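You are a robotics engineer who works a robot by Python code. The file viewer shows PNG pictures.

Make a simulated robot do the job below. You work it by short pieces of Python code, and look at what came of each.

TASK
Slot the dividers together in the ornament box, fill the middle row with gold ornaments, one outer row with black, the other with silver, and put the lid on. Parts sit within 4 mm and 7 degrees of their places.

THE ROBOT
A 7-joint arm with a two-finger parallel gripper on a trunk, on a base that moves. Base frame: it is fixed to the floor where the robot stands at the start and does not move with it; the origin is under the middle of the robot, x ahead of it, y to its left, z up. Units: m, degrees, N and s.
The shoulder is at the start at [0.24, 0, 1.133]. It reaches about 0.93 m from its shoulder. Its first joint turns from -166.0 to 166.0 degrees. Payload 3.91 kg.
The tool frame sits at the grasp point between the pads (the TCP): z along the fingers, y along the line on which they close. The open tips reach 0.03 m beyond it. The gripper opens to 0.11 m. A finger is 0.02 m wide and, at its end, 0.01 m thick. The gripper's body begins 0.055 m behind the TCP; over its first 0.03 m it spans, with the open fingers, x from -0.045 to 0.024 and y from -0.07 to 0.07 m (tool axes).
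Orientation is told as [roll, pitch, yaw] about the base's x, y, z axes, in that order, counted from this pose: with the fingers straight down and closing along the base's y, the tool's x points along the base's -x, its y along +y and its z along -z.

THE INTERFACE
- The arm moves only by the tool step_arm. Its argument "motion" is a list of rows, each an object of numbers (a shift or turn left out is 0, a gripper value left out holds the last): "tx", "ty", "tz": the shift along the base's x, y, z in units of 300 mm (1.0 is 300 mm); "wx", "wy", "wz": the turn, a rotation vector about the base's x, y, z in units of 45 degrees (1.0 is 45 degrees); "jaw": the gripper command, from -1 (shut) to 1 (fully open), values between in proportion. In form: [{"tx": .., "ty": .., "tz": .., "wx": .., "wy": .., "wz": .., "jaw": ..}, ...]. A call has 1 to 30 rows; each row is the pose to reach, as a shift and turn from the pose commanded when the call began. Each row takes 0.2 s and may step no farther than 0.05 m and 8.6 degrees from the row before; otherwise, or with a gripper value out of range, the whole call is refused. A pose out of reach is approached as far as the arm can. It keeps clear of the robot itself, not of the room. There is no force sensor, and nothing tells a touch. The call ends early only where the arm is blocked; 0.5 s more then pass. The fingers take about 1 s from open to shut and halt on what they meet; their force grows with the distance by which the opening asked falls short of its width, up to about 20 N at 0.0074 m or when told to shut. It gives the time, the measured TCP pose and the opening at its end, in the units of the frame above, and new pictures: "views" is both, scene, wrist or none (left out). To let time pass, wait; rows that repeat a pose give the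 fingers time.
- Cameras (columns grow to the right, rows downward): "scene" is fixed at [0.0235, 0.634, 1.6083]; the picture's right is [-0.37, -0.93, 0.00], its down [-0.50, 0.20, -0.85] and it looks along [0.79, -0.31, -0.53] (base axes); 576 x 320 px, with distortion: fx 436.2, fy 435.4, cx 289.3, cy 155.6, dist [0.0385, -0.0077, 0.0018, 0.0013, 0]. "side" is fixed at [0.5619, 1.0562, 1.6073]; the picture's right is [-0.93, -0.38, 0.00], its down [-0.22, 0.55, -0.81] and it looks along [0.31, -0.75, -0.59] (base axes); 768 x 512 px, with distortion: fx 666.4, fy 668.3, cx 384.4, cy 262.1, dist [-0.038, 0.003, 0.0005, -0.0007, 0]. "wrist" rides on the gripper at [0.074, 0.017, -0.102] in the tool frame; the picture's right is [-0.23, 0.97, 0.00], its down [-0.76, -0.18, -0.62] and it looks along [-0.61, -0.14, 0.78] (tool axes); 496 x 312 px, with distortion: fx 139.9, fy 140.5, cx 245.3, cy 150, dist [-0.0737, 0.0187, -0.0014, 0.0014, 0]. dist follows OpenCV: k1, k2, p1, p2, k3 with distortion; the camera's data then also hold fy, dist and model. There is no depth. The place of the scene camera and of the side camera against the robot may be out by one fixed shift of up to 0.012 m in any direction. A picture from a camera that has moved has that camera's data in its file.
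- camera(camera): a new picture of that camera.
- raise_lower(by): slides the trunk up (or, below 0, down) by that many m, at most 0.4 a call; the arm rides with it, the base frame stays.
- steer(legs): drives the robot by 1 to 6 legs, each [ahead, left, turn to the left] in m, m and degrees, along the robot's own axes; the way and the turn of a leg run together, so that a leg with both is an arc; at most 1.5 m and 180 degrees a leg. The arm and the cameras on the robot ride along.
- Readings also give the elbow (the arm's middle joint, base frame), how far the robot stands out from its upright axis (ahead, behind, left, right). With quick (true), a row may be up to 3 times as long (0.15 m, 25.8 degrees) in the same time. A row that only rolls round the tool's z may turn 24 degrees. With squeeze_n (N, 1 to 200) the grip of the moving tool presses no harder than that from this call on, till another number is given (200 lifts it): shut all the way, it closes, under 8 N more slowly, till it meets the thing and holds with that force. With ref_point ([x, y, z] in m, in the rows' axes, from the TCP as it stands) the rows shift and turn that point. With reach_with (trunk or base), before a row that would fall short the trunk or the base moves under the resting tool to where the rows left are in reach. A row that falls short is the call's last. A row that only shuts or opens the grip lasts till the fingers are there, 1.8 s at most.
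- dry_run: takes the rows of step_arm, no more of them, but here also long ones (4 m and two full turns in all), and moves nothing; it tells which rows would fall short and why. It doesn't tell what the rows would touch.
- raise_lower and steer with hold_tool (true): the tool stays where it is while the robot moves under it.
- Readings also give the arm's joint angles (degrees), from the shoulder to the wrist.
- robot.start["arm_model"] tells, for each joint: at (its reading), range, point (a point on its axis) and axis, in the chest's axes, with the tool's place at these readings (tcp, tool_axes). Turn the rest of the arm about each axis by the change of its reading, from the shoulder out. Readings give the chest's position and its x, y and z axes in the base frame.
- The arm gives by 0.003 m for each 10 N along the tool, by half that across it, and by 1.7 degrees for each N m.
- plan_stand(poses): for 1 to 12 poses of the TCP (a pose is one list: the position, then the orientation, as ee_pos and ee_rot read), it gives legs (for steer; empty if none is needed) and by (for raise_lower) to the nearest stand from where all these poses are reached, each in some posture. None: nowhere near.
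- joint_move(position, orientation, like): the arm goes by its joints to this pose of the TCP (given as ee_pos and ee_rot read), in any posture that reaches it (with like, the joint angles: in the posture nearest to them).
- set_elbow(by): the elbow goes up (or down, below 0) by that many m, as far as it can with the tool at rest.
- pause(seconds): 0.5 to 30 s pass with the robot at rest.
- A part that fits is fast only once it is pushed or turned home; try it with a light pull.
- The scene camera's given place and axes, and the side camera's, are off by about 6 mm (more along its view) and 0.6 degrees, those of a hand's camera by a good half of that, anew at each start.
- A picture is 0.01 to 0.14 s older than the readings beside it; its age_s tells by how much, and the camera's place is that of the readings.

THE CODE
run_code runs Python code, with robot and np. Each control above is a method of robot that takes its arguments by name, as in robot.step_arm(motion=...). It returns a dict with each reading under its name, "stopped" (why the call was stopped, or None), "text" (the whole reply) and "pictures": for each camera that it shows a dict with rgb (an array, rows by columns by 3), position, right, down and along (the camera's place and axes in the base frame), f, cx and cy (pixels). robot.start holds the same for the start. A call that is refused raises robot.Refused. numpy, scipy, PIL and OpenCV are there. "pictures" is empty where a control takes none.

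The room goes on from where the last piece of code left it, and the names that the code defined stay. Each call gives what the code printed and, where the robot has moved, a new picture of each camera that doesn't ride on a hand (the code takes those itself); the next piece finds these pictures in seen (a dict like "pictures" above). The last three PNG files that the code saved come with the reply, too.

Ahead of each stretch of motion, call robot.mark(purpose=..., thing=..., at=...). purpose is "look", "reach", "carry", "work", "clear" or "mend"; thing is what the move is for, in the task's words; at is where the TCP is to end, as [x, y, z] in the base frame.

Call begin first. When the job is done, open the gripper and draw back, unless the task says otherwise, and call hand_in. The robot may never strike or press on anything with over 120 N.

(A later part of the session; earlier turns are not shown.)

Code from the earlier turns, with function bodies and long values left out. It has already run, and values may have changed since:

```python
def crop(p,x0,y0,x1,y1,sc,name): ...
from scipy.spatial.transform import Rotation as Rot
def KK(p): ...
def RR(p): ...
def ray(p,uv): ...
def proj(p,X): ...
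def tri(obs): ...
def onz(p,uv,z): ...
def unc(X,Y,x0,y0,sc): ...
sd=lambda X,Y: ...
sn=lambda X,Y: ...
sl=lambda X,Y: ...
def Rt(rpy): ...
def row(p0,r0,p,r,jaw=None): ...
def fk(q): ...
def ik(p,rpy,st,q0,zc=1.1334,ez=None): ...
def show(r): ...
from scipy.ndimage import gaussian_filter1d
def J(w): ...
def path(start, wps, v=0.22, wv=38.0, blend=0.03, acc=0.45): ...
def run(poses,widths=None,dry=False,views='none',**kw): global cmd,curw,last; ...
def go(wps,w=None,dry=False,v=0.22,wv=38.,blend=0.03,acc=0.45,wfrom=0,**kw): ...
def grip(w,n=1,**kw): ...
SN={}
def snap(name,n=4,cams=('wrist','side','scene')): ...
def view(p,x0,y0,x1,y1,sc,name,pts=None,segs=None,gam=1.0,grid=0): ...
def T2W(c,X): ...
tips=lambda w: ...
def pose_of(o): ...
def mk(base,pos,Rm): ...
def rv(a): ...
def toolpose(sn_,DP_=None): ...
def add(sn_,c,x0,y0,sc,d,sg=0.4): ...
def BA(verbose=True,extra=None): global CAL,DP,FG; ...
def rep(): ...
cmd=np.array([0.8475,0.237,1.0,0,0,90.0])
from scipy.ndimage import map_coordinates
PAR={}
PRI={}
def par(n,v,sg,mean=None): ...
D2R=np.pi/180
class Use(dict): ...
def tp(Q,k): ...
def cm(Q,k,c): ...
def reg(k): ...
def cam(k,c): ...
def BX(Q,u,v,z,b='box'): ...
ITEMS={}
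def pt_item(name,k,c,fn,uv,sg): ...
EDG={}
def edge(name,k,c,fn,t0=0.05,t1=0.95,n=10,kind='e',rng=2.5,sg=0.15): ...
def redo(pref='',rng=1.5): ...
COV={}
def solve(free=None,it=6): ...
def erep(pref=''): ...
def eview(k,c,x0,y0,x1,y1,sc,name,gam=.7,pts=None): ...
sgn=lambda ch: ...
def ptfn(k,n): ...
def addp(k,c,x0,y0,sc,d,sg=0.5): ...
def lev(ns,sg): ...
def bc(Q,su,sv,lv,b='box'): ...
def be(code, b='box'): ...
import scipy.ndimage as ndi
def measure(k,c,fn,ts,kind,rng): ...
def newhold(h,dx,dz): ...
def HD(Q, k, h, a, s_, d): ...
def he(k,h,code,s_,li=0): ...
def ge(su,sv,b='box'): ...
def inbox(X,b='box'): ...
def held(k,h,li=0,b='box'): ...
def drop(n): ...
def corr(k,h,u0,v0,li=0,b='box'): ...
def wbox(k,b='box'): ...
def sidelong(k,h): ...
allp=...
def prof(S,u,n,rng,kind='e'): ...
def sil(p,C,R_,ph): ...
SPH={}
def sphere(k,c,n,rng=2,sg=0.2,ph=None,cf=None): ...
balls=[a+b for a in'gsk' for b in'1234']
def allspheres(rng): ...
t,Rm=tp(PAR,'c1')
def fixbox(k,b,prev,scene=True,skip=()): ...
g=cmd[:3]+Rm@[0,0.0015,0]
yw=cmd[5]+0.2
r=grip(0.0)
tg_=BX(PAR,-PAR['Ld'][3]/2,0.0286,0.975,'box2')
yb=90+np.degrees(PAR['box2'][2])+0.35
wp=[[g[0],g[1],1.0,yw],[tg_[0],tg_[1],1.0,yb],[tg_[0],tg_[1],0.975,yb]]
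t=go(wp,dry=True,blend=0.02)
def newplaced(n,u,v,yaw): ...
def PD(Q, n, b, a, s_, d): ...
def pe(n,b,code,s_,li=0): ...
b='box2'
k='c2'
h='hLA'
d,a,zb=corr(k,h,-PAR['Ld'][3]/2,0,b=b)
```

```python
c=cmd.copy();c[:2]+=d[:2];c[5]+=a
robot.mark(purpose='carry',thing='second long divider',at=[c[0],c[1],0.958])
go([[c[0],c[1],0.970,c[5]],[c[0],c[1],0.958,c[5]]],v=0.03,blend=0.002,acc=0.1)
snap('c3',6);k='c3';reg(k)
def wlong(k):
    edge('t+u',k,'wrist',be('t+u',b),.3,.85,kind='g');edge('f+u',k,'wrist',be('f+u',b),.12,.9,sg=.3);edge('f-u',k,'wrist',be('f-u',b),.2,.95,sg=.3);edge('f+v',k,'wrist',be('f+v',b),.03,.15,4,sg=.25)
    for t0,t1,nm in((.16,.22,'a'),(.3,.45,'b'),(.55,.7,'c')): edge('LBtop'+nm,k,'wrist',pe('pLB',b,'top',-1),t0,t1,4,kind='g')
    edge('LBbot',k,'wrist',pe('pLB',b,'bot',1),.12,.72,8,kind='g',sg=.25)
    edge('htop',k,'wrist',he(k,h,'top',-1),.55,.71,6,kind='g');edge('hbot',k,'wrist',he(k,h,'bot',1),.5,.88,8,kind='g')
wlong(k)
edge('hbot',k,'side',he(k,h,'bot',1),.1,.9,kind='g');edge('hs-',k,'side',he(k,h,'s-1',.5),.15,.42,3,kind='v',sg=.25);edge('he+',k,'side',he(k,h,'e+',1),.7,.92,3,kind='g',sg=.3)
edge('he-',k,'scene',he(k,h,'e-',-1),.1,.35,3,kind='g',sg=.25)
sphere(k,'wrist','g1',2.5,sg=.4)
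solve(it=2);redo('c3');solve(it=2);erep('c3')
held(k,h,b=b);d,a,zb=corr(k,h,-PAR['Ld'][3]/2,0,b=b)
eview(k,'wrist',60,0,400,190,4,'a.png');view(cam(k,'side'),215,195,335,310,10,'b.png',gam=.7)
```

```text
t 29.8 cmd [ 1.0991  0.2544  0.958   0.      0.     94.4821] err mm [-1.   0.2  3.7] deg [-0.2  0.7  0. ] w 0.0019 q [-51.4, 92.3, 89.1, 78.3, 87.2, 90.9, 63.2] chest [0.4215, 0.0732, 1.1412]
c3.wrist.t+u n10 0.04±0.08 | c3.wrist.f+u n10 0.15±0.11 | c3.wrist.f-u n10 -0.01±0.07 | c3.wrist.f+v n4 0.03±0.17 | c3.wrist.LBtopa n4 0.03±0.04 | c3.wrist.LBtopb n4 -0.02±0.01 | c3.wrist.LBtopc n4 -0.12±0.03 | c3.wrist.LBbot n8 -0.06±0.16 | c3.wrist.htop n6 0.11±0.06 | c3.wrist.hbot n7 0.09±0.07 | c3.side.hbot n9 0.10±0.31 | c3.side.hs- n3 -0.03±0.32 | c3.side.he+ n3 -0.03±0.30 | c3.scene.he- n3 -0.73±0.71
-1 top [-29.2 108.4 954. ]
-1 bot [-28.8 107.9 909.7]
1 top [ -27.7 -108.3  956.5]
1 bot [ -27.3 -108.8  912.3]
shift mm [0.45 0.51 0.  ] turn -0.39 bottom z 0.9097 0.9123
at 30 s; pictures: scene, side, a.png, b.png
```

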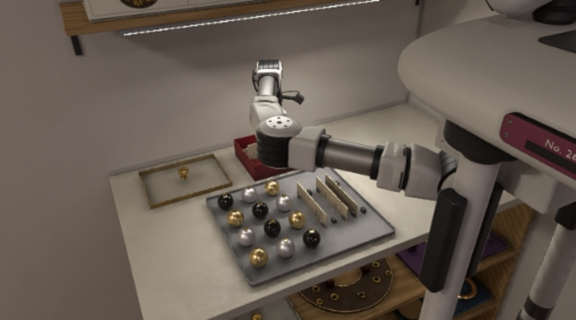

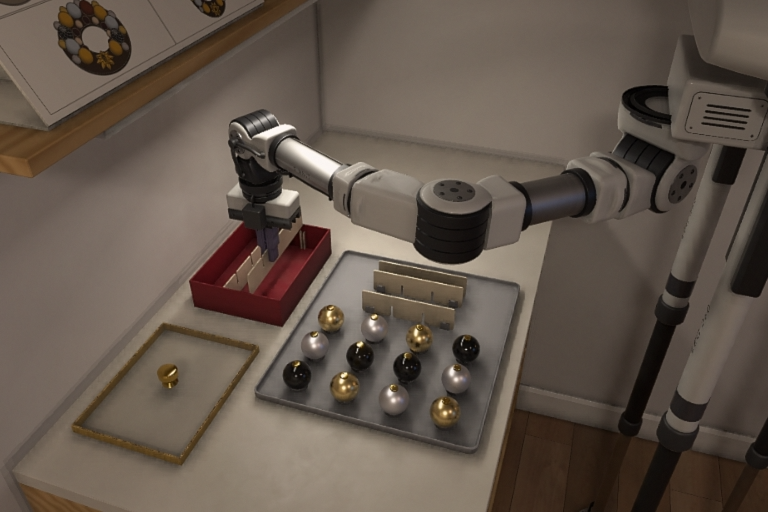

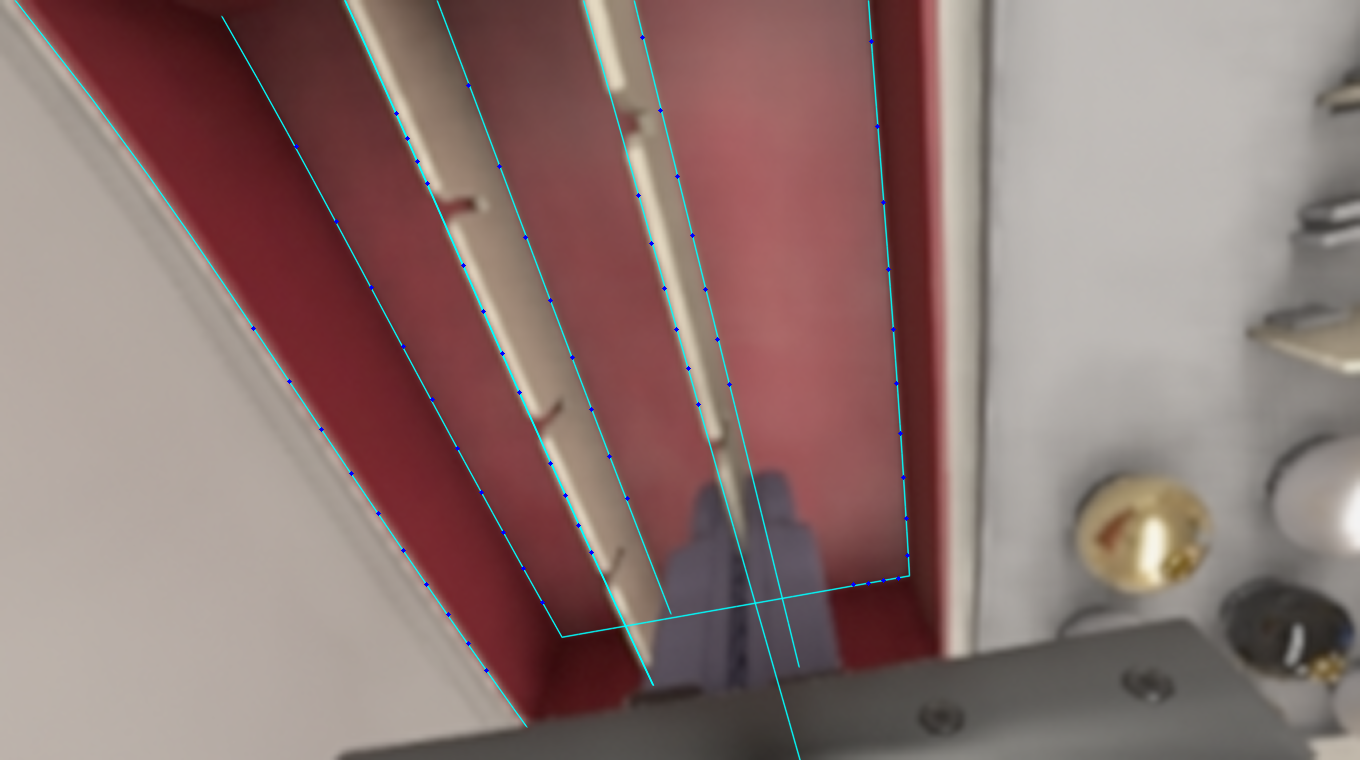

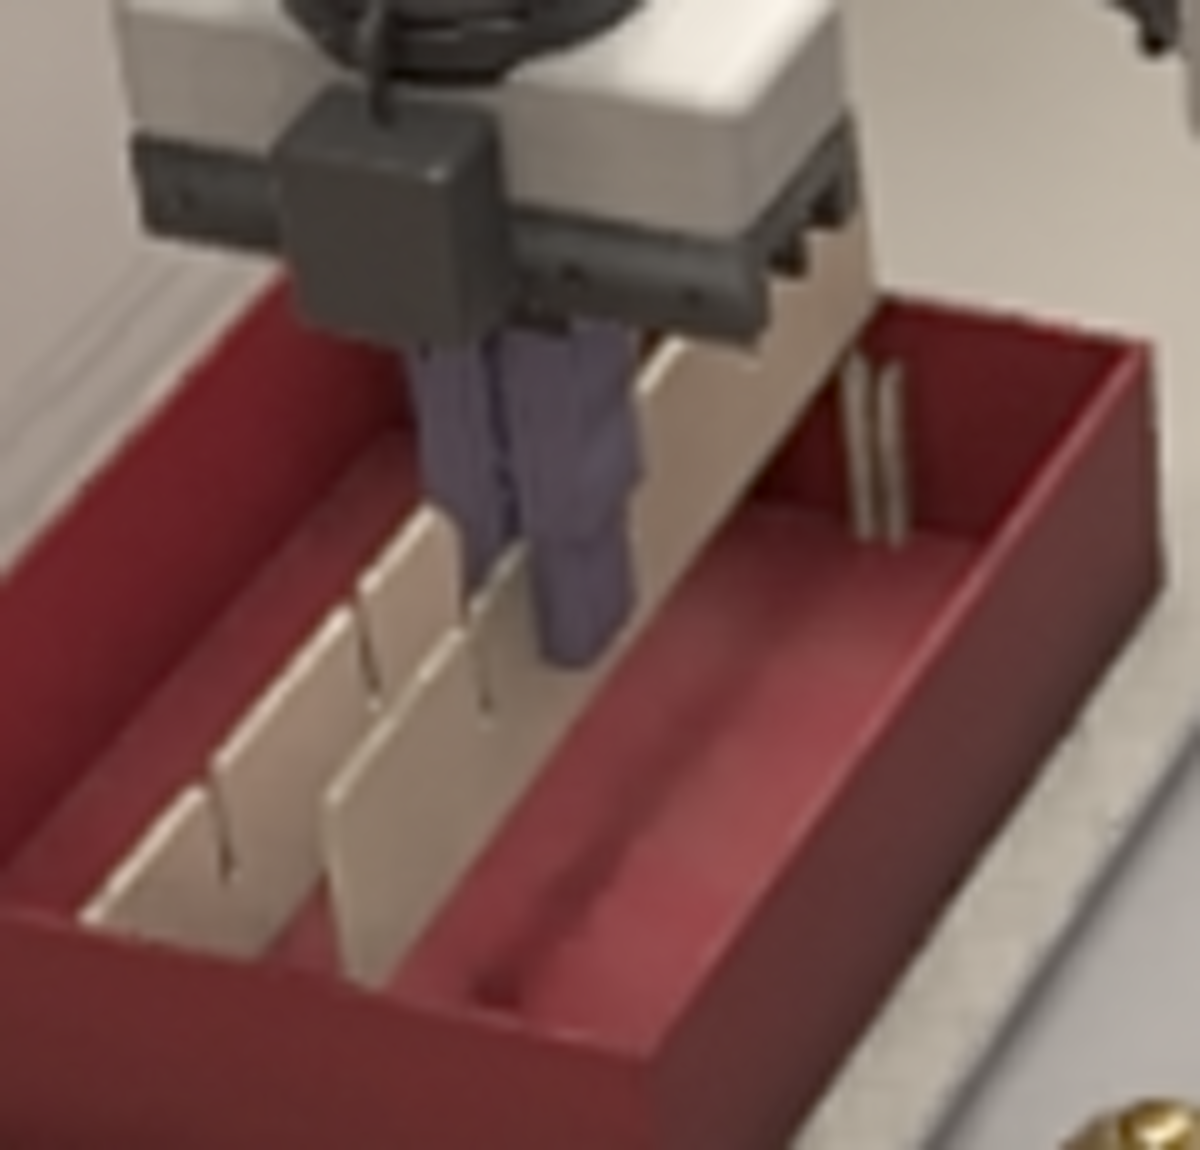

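```python
for n in list(EDG):
    if n.startswith('c3') and n.split('.')[2][0]=='h':drop(n)
par('hLA2',PAR['hLA'],[.002,.0003,.002,.5*D2R,2*D2R,.25*D2R]);h='hLA2';PRI['dp_c3'][1][:]=[.001,.001,.002,.4*D2R,.2*D2R,.15*D2R]
edge('htop',k,'wrist',he(k,h,'top',-1),.55,.71,6,kind='g');edge('hbot',k,'wrist',he(k,h,'bot',1),.5,.88,8,kind='g')
pt_item('c3slot1',k,'wrist',lambda Q:HD(Q,'c3','hLA2',Q['Ld'][3],0,0),unc(624,121,60,0,4),.8);pt_item('c3slot0',k,'wrist',lambda Q:HD(Q,'c3','hLA2',0,0,0),unc(715,448,60,0,4),.6)
edge('hbot',k,'side',he(k,h,'bot',1),.1,.95,kind='g',rng=3);edge('hs-',k,'side',he(k,h,'s-1',.5),.15,.42,3,kind='v',sg=.25);edge('he+',k,'side',he(k,h,'e+',1),.5,.9,3,sg=.3);edge('he-',k,'side',he(k,h,'e-',-1),.45,.7,3,kind='g',sg=.2)
edge('htop',k,'side',he(k,h,'top',-1),.03,.2,4,kind='g')
solve(it=2);redo('c3');solve(it=2);erep('c3')
for n in('box2','boxd','dp_c3','Ld','hLA','hLA2','pLB'):print(n,PAR[n],COV[n])
held(k,h,b=b);held('c2','hLA',b=b);held('b2','hLB')
eview(k,'side',275,200,335,260,18,'b.png');eview(k,'scene',230,120,275,165,20,'c.png');eview('c2','side',275,195,335,255,18,'a.png')
```

```text
c3.wrist.t+u n10 0.02±0.09 | c3.wrist.f+u n10 0.13±0.10 | c3.wrist.f-u n10 0.02±0.08 | c3.wrist.f+v n4 -0.02±0.17 | c3.wrist.LBtopa n4 0.05±0.03 | c3.wrist.LBtopb n4 -0.02±0.01 | c3.wrist.LBtopc n4 -0.13±0.03 | c3.wrist.LBbot n8 -0.06±0.14 | c3.wrist.htop n6 -0.01±0.07 | c3.wrist.hbot n7 -0.04±0.05 | c3.side.hbot n9 0.09±0.04 | c3.side.hs- n3 0.07±0.12 | c3.side.he+ n3 -0.11±0.22 | c3.side.he- n3 -0.06±0.08 | c3.side.htop n4 -0.31±0.66
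box2 [1.1289 0.2301 0.076 ] [0.0004 0.0005 0.0022]
boxd [0.1692 0.2244 0.916  0.8591 0.0025 0.8635] [0.0004 0.0005 0.0009 0.0009 0.0002 0.001 ]
dp_c3 [-0.0004  0.0005  0.0008 -0.0042 -0.0008  0.0031] [0.0004 0.0005 0.0004 0.0032 0.0022 0.0016]
Ld [0.2166 0.0439 0.0027 0.0551 0.16  ] [0.0006 0.0003 0.0002 0.0002 0.002 ]
hLA [ 0.0274 -0.      0.0056  0.0041 -0.0102 -0.0006] [0.0004 0.0002 0.0009 0.0039 0.0062 0.0026]
hLA2 [ 0.0272 -0.0001  0.0055  0.0055  0.0209  0.0012] [0.0005 0.0002 0.0009 0.0039 0.0061 0.0024]
pLB [ 0.0273 -0.0002  0.9073  0.0009  0.0041  1.5658] [0.0002 0.0004 0.001  0.0054 0.0062 0.0032]
-1 top [-28.8 108.1 951.4]
-1 bot [-28.4 106.6 907.5]
1 top [ -27.9 -108.4  958.7]
1 bot [ -27.5 -109.8  914.8]
-1 top [-28.1 110.6 970.8]
-1 bot [-27.9 110.9 926.9]
1 top [ -27.2 -106.   969.2]
1 bot [ -26.9 -105.6  925.2]
-1 top [ 28.5 108.8 954.6]
-1 bot [ 28.5 108.8 910.6]
1 top [  28.6 -107.8  954.7]
1 bot [  28.6 -107.8  910.8]
at 30 s; pictures: b.png, c.png, a.png
```

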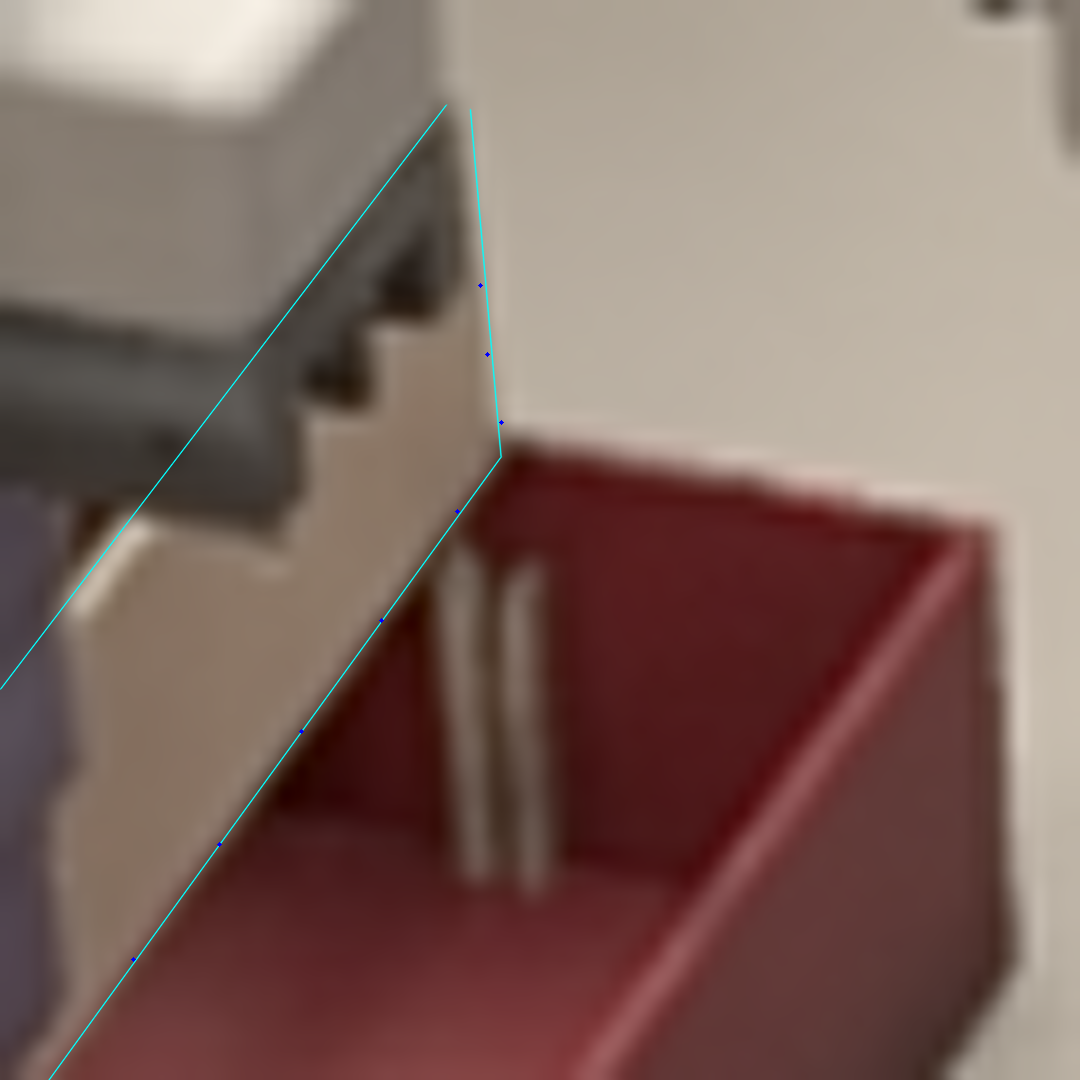

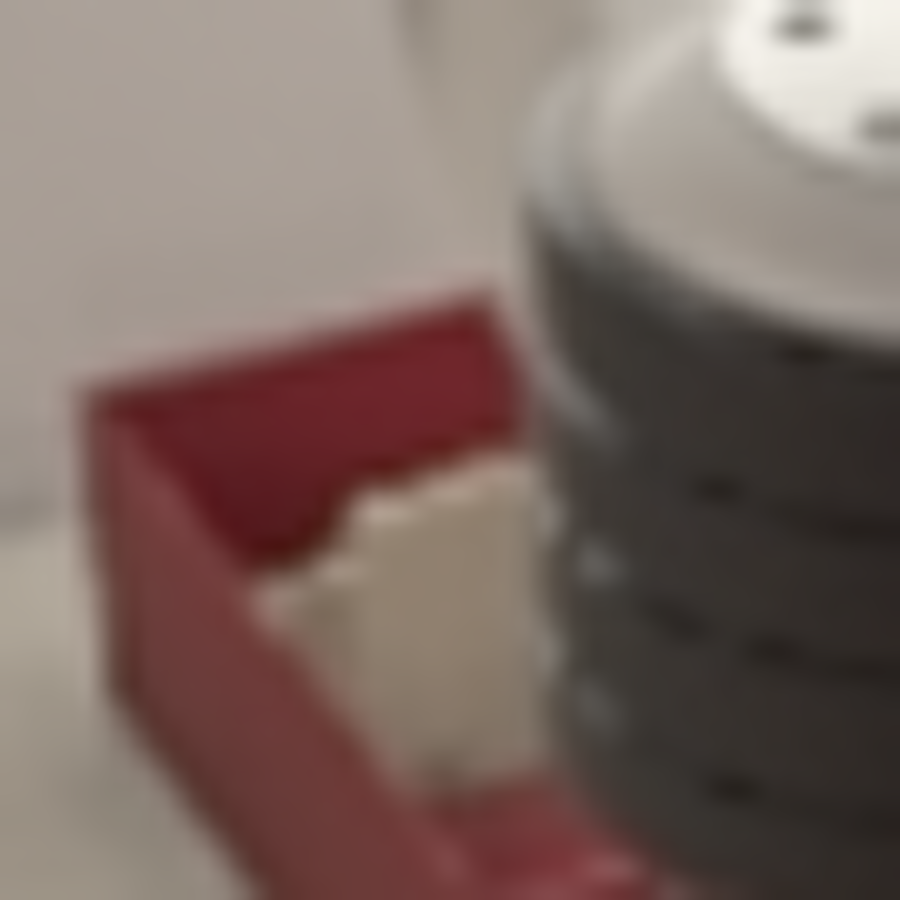

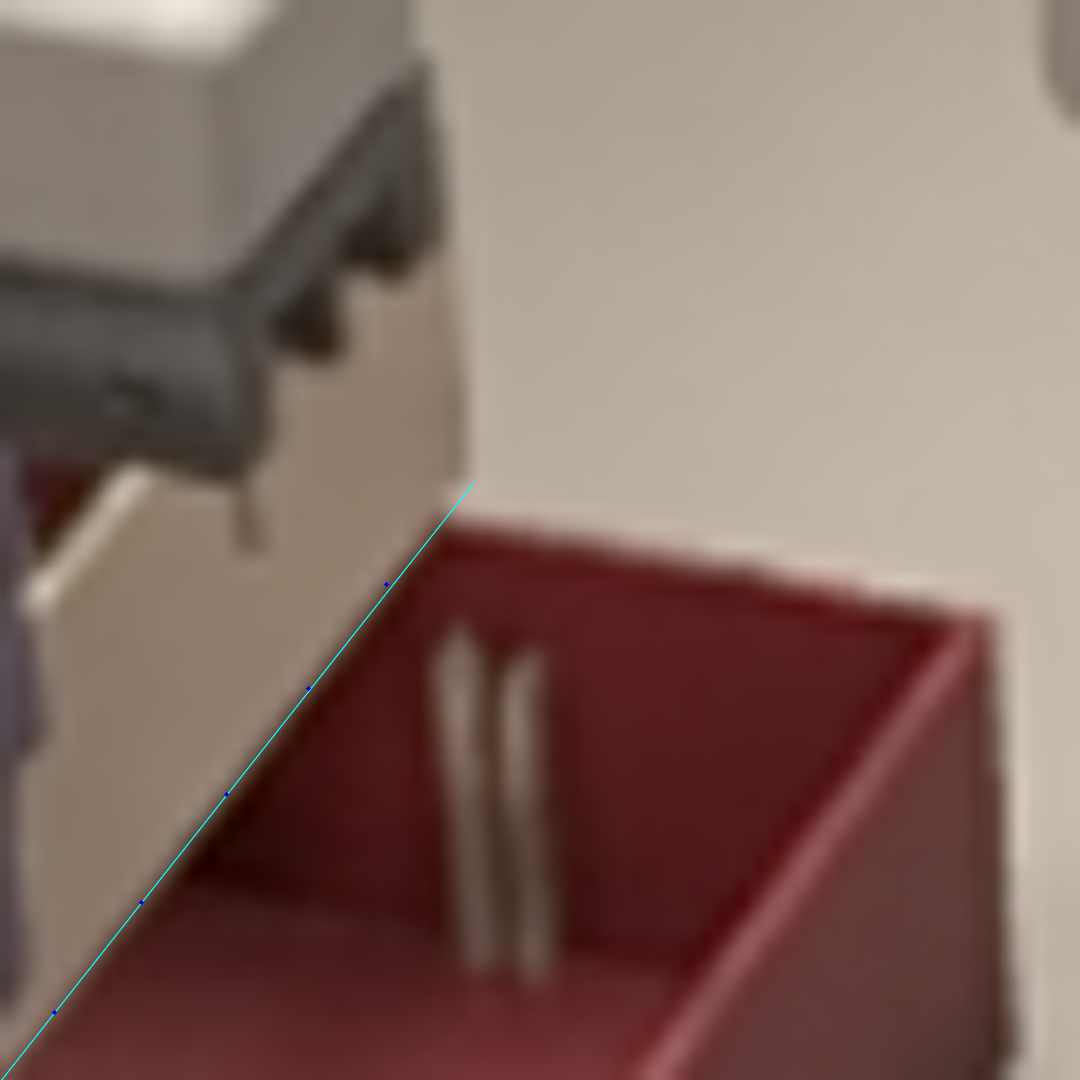

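```python
c=cmd.copy();c[:2]+=[0.0001,0.0014]
robot.mark(purpose='mend',thing='second long divider',at=[c[0],c[1],0.966])
go([[cmd[0],cmd[1],0.964,c[5]],[c[0],c[1],0.966,c[5]]],v=0.03,blend=0.001,acc=0.1)
snap('c4',6);k='c4';reg(k)
par('hLA3',PAR['hLA2'],[.002,.0003,.002,.5*D2R,2*D2R,.25*D2R]);h='hLA3'
wlong(k)
edge('t+v',k,'wrist',be('t+v',b),.78,.97,4,kind='g')
edge('hbot',k,'side',he(k,h,'bot',1),.08,.93,kind='g',rng=3);edge('hs-',k,'side',he(k,h,'s-1',.5),.15,.42,3,kind='v',sg=.25);edge('he+',k,'side',he(k,h,'e+',1),.5,.9,3,sg=.3);edge('he-',k,'side',he(k,h,'e-',-1),.6,.85,3,kind='g',sg=.2)
sphere(k,'wrist','g1',2.5,sg=.4)
solve(it=2);redo('c4');solve(it=2);erep('c4');print(PAR[h],COV[h])
held(k,h,b=b);d,a,zb=corr(k,h,-PAR['Ld'][3]/2,0,b=b)
eview(k,'wrist',180,0,300,130,9,'a.png');eview(k,'side',215,195,335,310,10,'b.png');view(cam(k,'scene'),230,120,275,165,20,'c.png',segs=[he(k,h,'e-',-1)(PAR),he(k,h,'top',-1)(PAR)],gam=.7)
```

```text
t 30.8 cmd [ 1.0992  0.2558  0.966   0.      0.     94.4821] err mm [-0.1 -2.   1.5] deg [0.  0.3 0.1] w 0.0018 q [-51.2, 94.1, 88.8, 78.2, 86.2, 91.9, 63.1] chest [0.4203, 0.0723, 1.1312]
c4.wrist.t+u n10 -0.04±0.15 | c4.wrist.f+u n10 0.14±0.07 | c4.wrist.f-u n10 0.18±0.11 | c4.wrist.f+v n4 0.19±0.06 | c4.wrist.LBtopa n4 0.00±0.03 | c4.wrist.LBtopb n4 -0.02±0.02 | c4.wrist.LBtopc n4 0.01±0.02 | c4.wrist.LBbot n8 0.01±0.13 | c4.wrist.htop n6 -0.00±0.06 | c4.wrist.hbot n7 0.00±0.08 | c4.wrist.t+v n4 -0.15±0.12 | c4.side.hbot n10 0.00±0.03 | c4.side.hs- n3 -0.04±0.25 | c4.side.he+ n3 -0.01±0.20 | c4.side.he- n3 0.02±0.06
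[ 0.0278 -0.0001  0.0054  0.0042  0.0224  0.0005] [0.0007 0.0002 0.0009 0.0038 0.007  0.0024]
-1 top [-29.1 107.8 958.1]
-1 bot [-28.8 106.7 914.2]
1 top [ -28.  -108.8  963.5]
1 bot [ -27.7 -109.9  919.5]
shift mm [0.6  1.64 0.  ] turn -0.29 bottom z 0.9142 0.9195
at 31 s; pictures: scene, side, a.png, b.png, c.png
```

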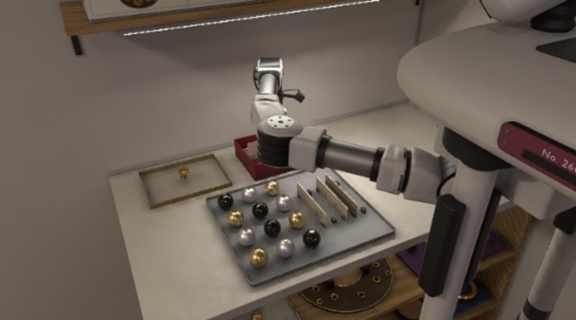

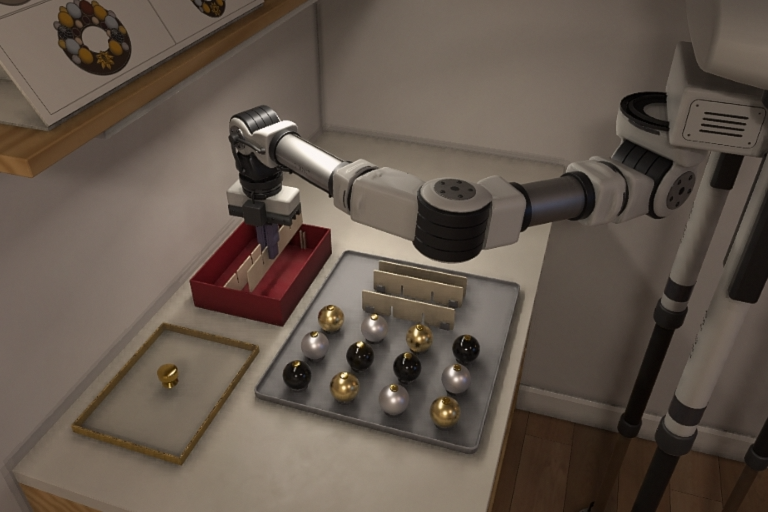

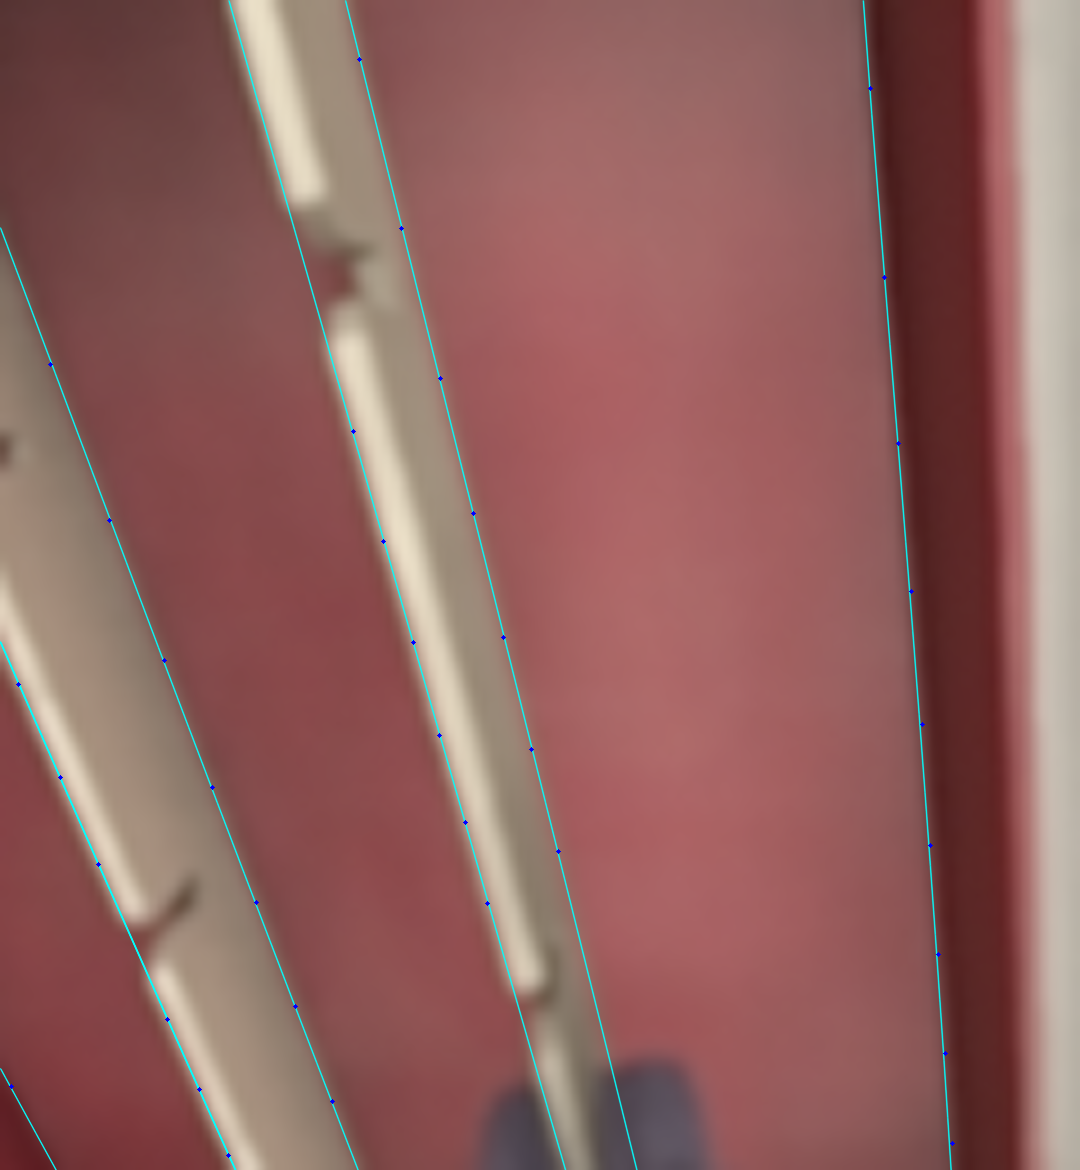

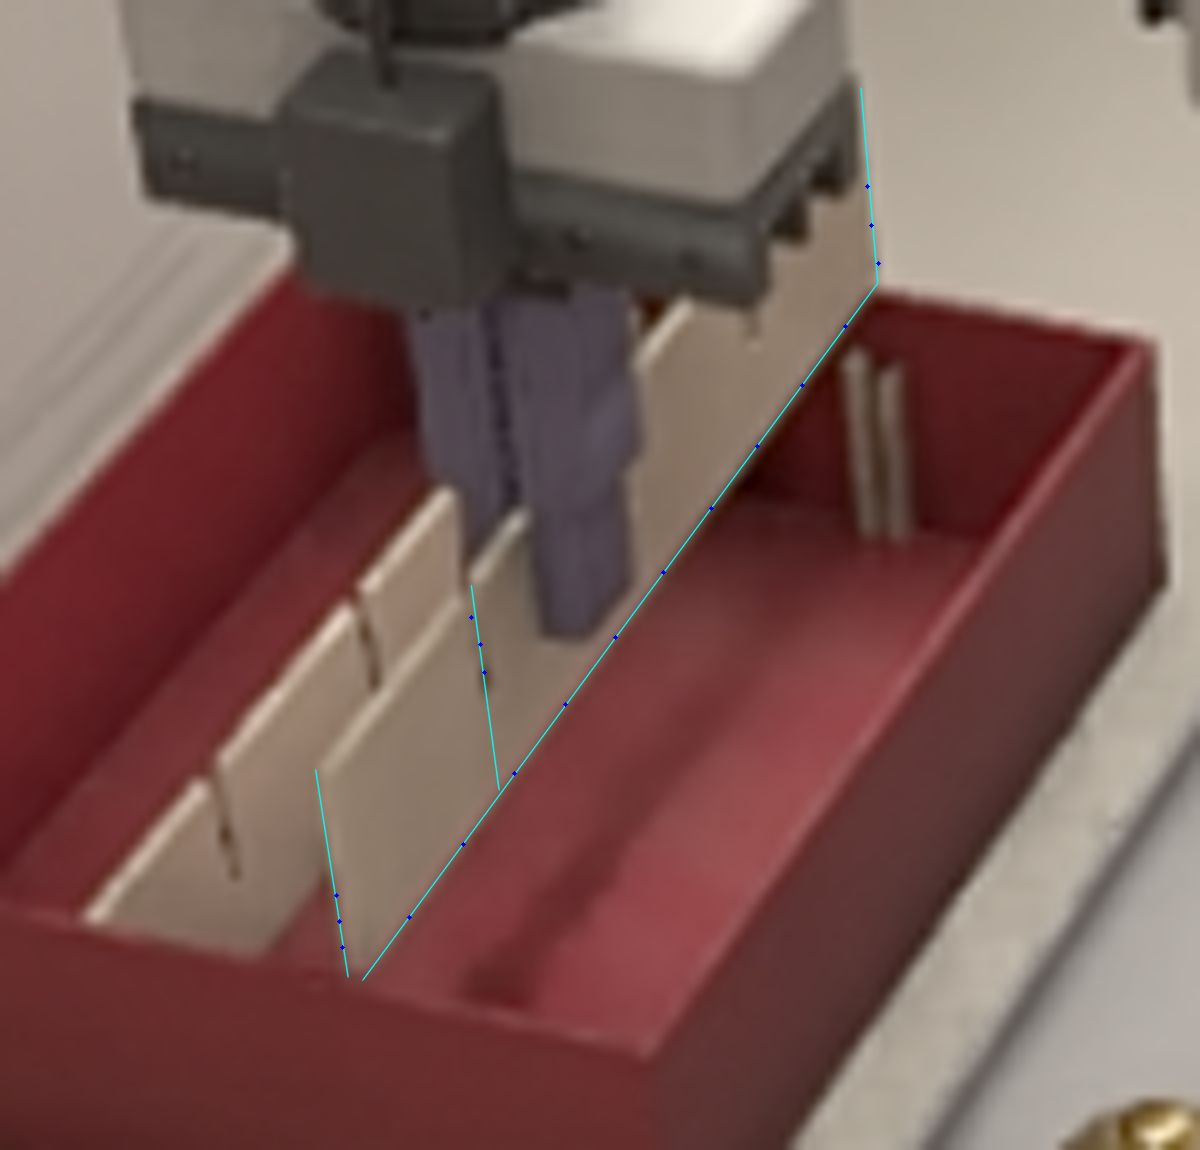

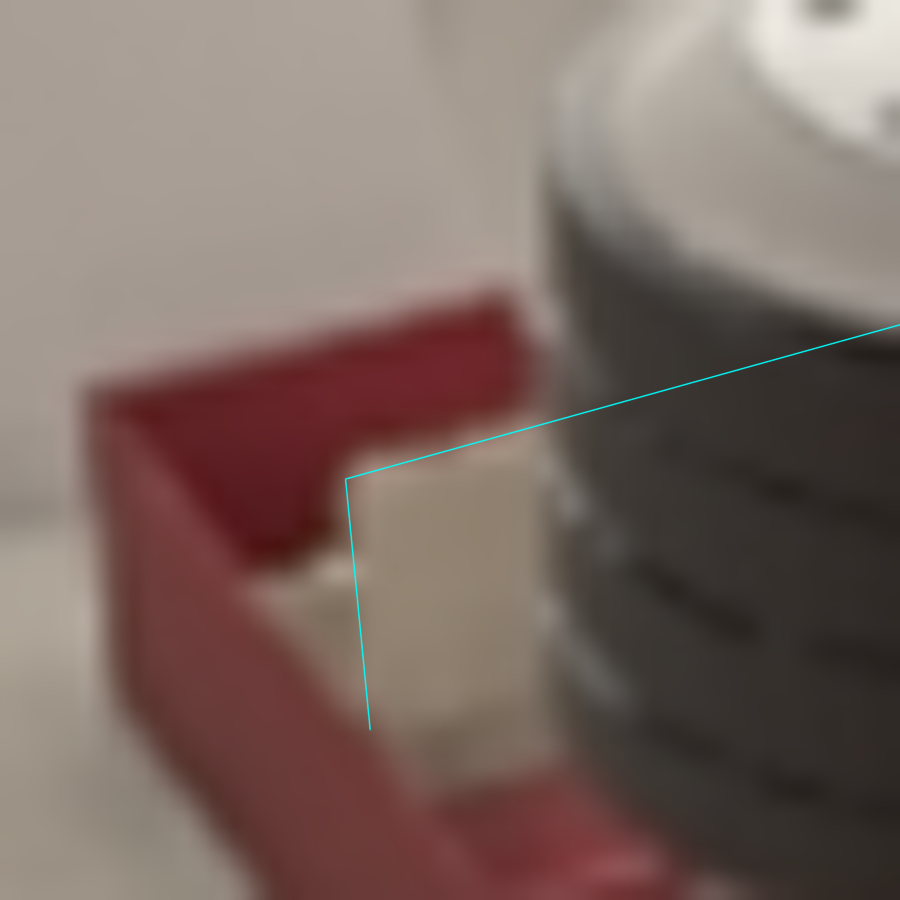

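```python
def rebox(k,bn,prev,sidecodes=('t+u','t-v','b-u','b+v','v++','v--'),ranges={}):
    par(bn,PAR[prev],[.003,.003,.02])
    for cd in sidecodes:
        t0,t1=ranges.get(cd,(.15,.85) if cd[0]=='v' else(.05,.95))
        edge(bn+cd,k,'side',be(cd,bn),t0,t1,6,sg=.15 if cd[0]!='b' else .25,kind='r' if cd[0]=='m' else 'e')
    solve([bn],3);print(bn,PAR[bn][:2],np.degrees(PAR[bn][2]).round(2),'moved mm',((PAR[bn]-PAR[prev])[:2]*1000).round(2),np.degrees(PAR[bn][2]-PAR[prev][2]).round(2))
for kk in('c2','c4'): rebox(kk,'bt'+kk,'box2',ranges={'t+u':(.45,.95),'t-v':(.03,.27)})
def level(k,h,li=0):
    A=HD(PAR,k,h,-PAR['Ld'][li]/2,0,PAR['Ld'][1]);B=HD(PAR,k,h,PAR['Ld'][li]/2,0,PAR['Ld'][1]);dv=(B-A)/np.linalg.norm(B-A);hz=dv*[1,1,0];hz/=np.linalg.norm(hz)
    return np.cross(dv,hz),(A+B)/2
def turned(c,w,about):
    Rr=Rot.from_rotvec(w);e=(Rr*Rot.from_euler('xyz',c[3:],degrees=True)).as_euler('xyz',degrees=True);e[2]=c[5]+(e[2]-c[5]+180)%360-180
    return np.r_[about+Rr.apply(c[:3]-about),e]
w_,m_=level(k,h)
c1=cmd.copy();c1[:2]+=d[:2]+[0,0.0003];c1[5]+=a
c2=c1.copy();c2[2]-=0.005
c3=turned(c2,w_,c2[:3]+(m_-tp(PAR,k)[0]));c3[2]-=0.002
print(c1,c2,c3)
robot.mark(purpose='mend',thing='second long divider',at=list(c3[:3]))
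go([c1,c2,c3],v=0.015,wv=4,blend=0,acc=0.1)
snap('c5',6);k='c5';reg(k);b='btc4'
wlong(k)
edge('hbot',k,'side',he(k,h,'bot',1),.1,.93,kind='g',rng=3);edge('hs-',k,'side',he(k,h,'s-1',.5),.15,.42,3,kind='v',sg=.25);edge('he+',k,'side',he(k,h,'e+',1),.5,.9,3,sg=.3);edge('he-',k,'side',he(k,h,'e-',-1),.5,.75,3,kind='g',sg=.2)
sphere(k,'wrist','g1',2.5,sg=.4)
solve(['dp_c5'],2);redo('c5');solve(['dp_c5','btc4'],2);erep('c5')
held(k,h,b=b);d,a,zb=corr(k,h,-PAR['Ld'][3]/2,0,b=b)
eview(k,'side',215,195,335,310,10,'b.png')
```

```text
btc2 [1.1291 0.2302] 4.31 moved mm [0.06 0.13] -0.02
btc4 [1.129  0.2294] 4.33 moved mm [-0.08 -0.6 ] -0.01
[ 1.0998  0.2577  0.966   0.      0.     94.1955] [ 1.0998  0.2577  0.961   0.      0.     94.1955] [ 1.0999  0.2565  0.9597  0.0104 -1.4128 94.1954]
t 32.2 cmd [ 1.0999  0.2565  0.9597  0.0104 -1.4128 94.1954] err mm [-0.4 -1.3  1.4] deg [-0.1  0.  -0.2] w 0.0018 q [-50.8, 94.1, 89.8, 78.1, 87.3, 91.6, 63.4] chest [0.4202, 0.0723, 1.1312]
c5.wrist.t+u n10 0.09±0.11 | c5.wrist.f+u n10 0.18±0.13 | c5.wrist.f-u n9 -0.15±0.10 | c5.wrist.f+v n4 0.39±0.09 | c5.wrist.LBtopa n4 0.02±0.04 | c5.wrist.LBtopb n4 -0.02±0.02 | c5.wrist.LBtopc n4 -0.16±0.04 | c5.wrist.LBbot n8 -0.07±0.07 | c5.wrist.htop n6 -0.02±0.05 | c5.wrist.hbot n7 0.00±0.04 | c5.side.hbot n10 0.01±0.07 | c5.side.hs- n3 -0.18±0.07 | c5.side.he+ n3 -0.16±0.20 | c5.side.he- n3 -0.26±0.06
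-1 top [-26.3 109.7 953.5]
-1 bot [-26.1 109.7 909.5]
1 top [ -27.  -107.   953.5]
1 bot [ -26.8 -107.   909.5]
shift mm [-1.   -1.42  0.  ] turn 0.19 bottom z 0.9095 0.9095
at 32 s; pictures: scene, side, b.png
```

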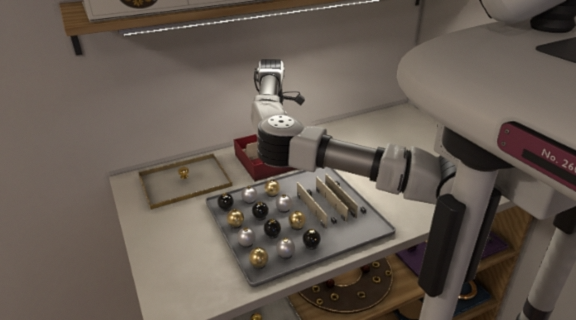

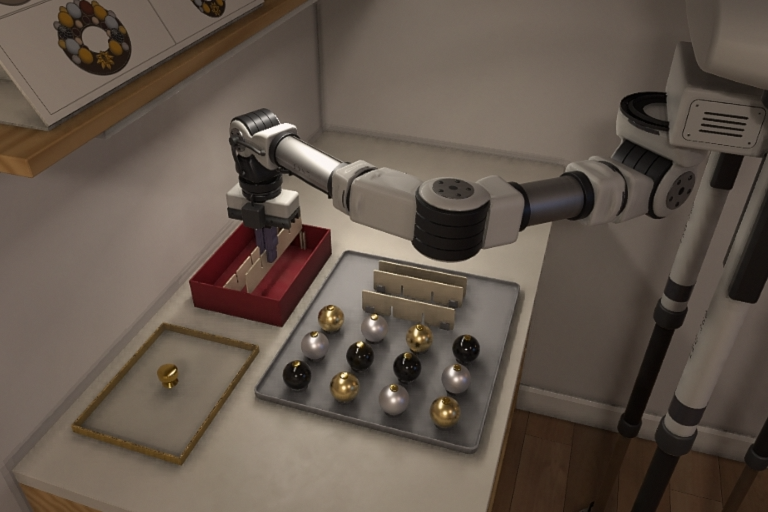

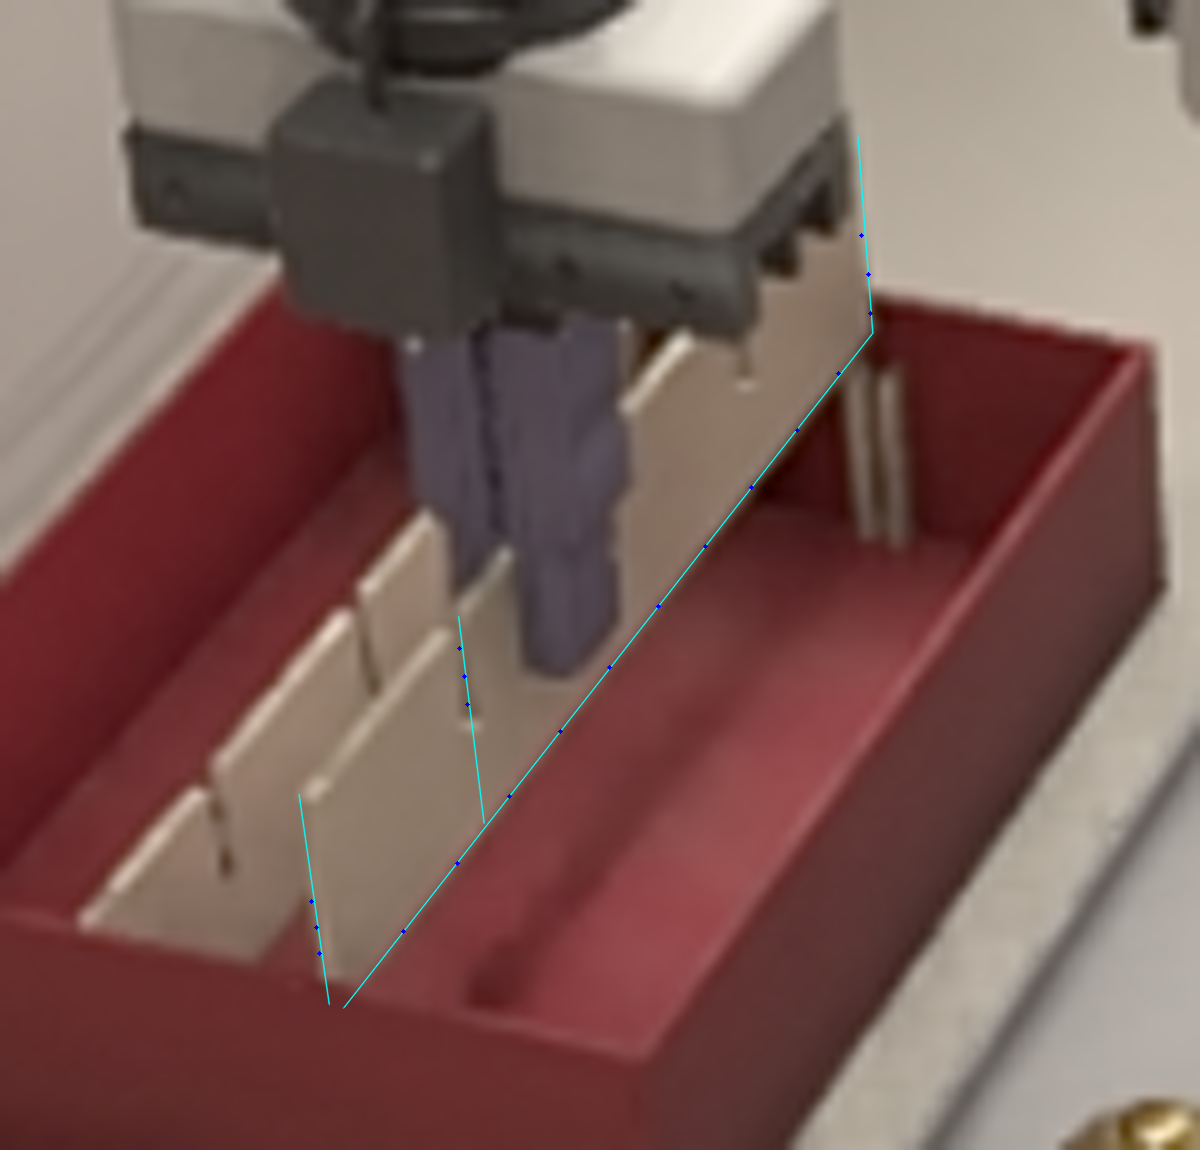

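```python
rebox('c5','box3','btc4',ranges={'t+u':(.45,.95),'t-v':(.03,.27)});b='box3'
wlong(k);solve(['dp_c5','box3'],3);erep('c5');print(PAR['box3'])
held(k,h,b=b);d,a,zb=corr(k,h,-PAR['Ld'][3]/2,0,b=b)
assert np.abs(d).max()<0.002 and abs(a)<0.5
c=cmd.copy();c[:2]+=d[:2];c[5]+=a;c1=c.copy();c1[2]-=0.002;c[2]=0.936
robot.mark(purpose='carry',thing='second long divider',at=list(c[:3]))
go([c1,c],v=0.025,blend=0.001,acc=0.1)
snap('c6',4);k='c6';reg(k)
view(cam(k,'side'),215,195,335,310,10,'b.png',gam=.7,segs=[he(k,h,'bot',1)(PAR),he(k,h,'top',-1)(PAR)]);view(cam(k,'wrist'),60,0,400,190,4,'a.png',gam=.7,segs=[he(k,h,'bot',1)(PAR),he(k,h,'top',-1)(PAR)])
```

```text
box3 [1.1288 0.2306] 4.16 moved mm [-0.25  1.09] -0.09
c5.wrist.t+u n10 0.07±0.11 | c5.wrist.f+u n10 0.16±0.12 | c5.wrist.f-u n10 -0.04±0.08 | c5.wrist.f+v n4 0.15±0.09 | c5.wrist.LBtopa n4 -0.01±0.02 | c5.wrist.LBtopb n4 -0.03±0.02 | c5.wrist.LBtopc n4 -0.12±0.03 | c5.wrist.LBbot n8 -0.03±0.09 | c5.wrist.htop n6 -0.02±0.05 | c5.wrist.hbot n7 0.00±0.04 | c5.side.hbot n10 0.04±0.08 | c5.side.hs- n3 -0.16±0.07 | c5.side.he+ n3 -0.15±0.21 | c5.side.he- n3 -0.23±0.06 | c5.side.box3t+u n6 0.01±0.03 | c5.side.box3t-v n6 -0.08±0.05 | c5.side.box3b-u n6 0.12±0.02 | c5.side.box3b+v n6 0.20±0.11 | c5.side.box3v++ n6 0.04±0.10 | c5.side.box3v-- n6 0.07±0.14
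[1.1289 0.2306 0.0728]
-1 top [-26.6 108.8 953.7]
-1 bot [-26.3 108.9 909.8]
1 top [ -27.  -107.8  953.5]
1 bot [ -26.8 -107.7  909.5]
shift mm [-0.96 -0.64  0.  ] turn 0.12 bottom z 0.9098 0.9095
t 33.9 cmd [ 1.0989  0.2559  0.936   0.0104 -1.4128 94.3127] err mm [-0.7  0.   0.4] deg [-0.1  0.1 -0.3] w 0.0018 q [-51.0, 92.4, 91.2, 78.8, 88.6, 89.8, 62.9] chest [0.4202, 0.0723, 1.1312]
at 34 s; pictures: scene, side, b.png, a.png
```

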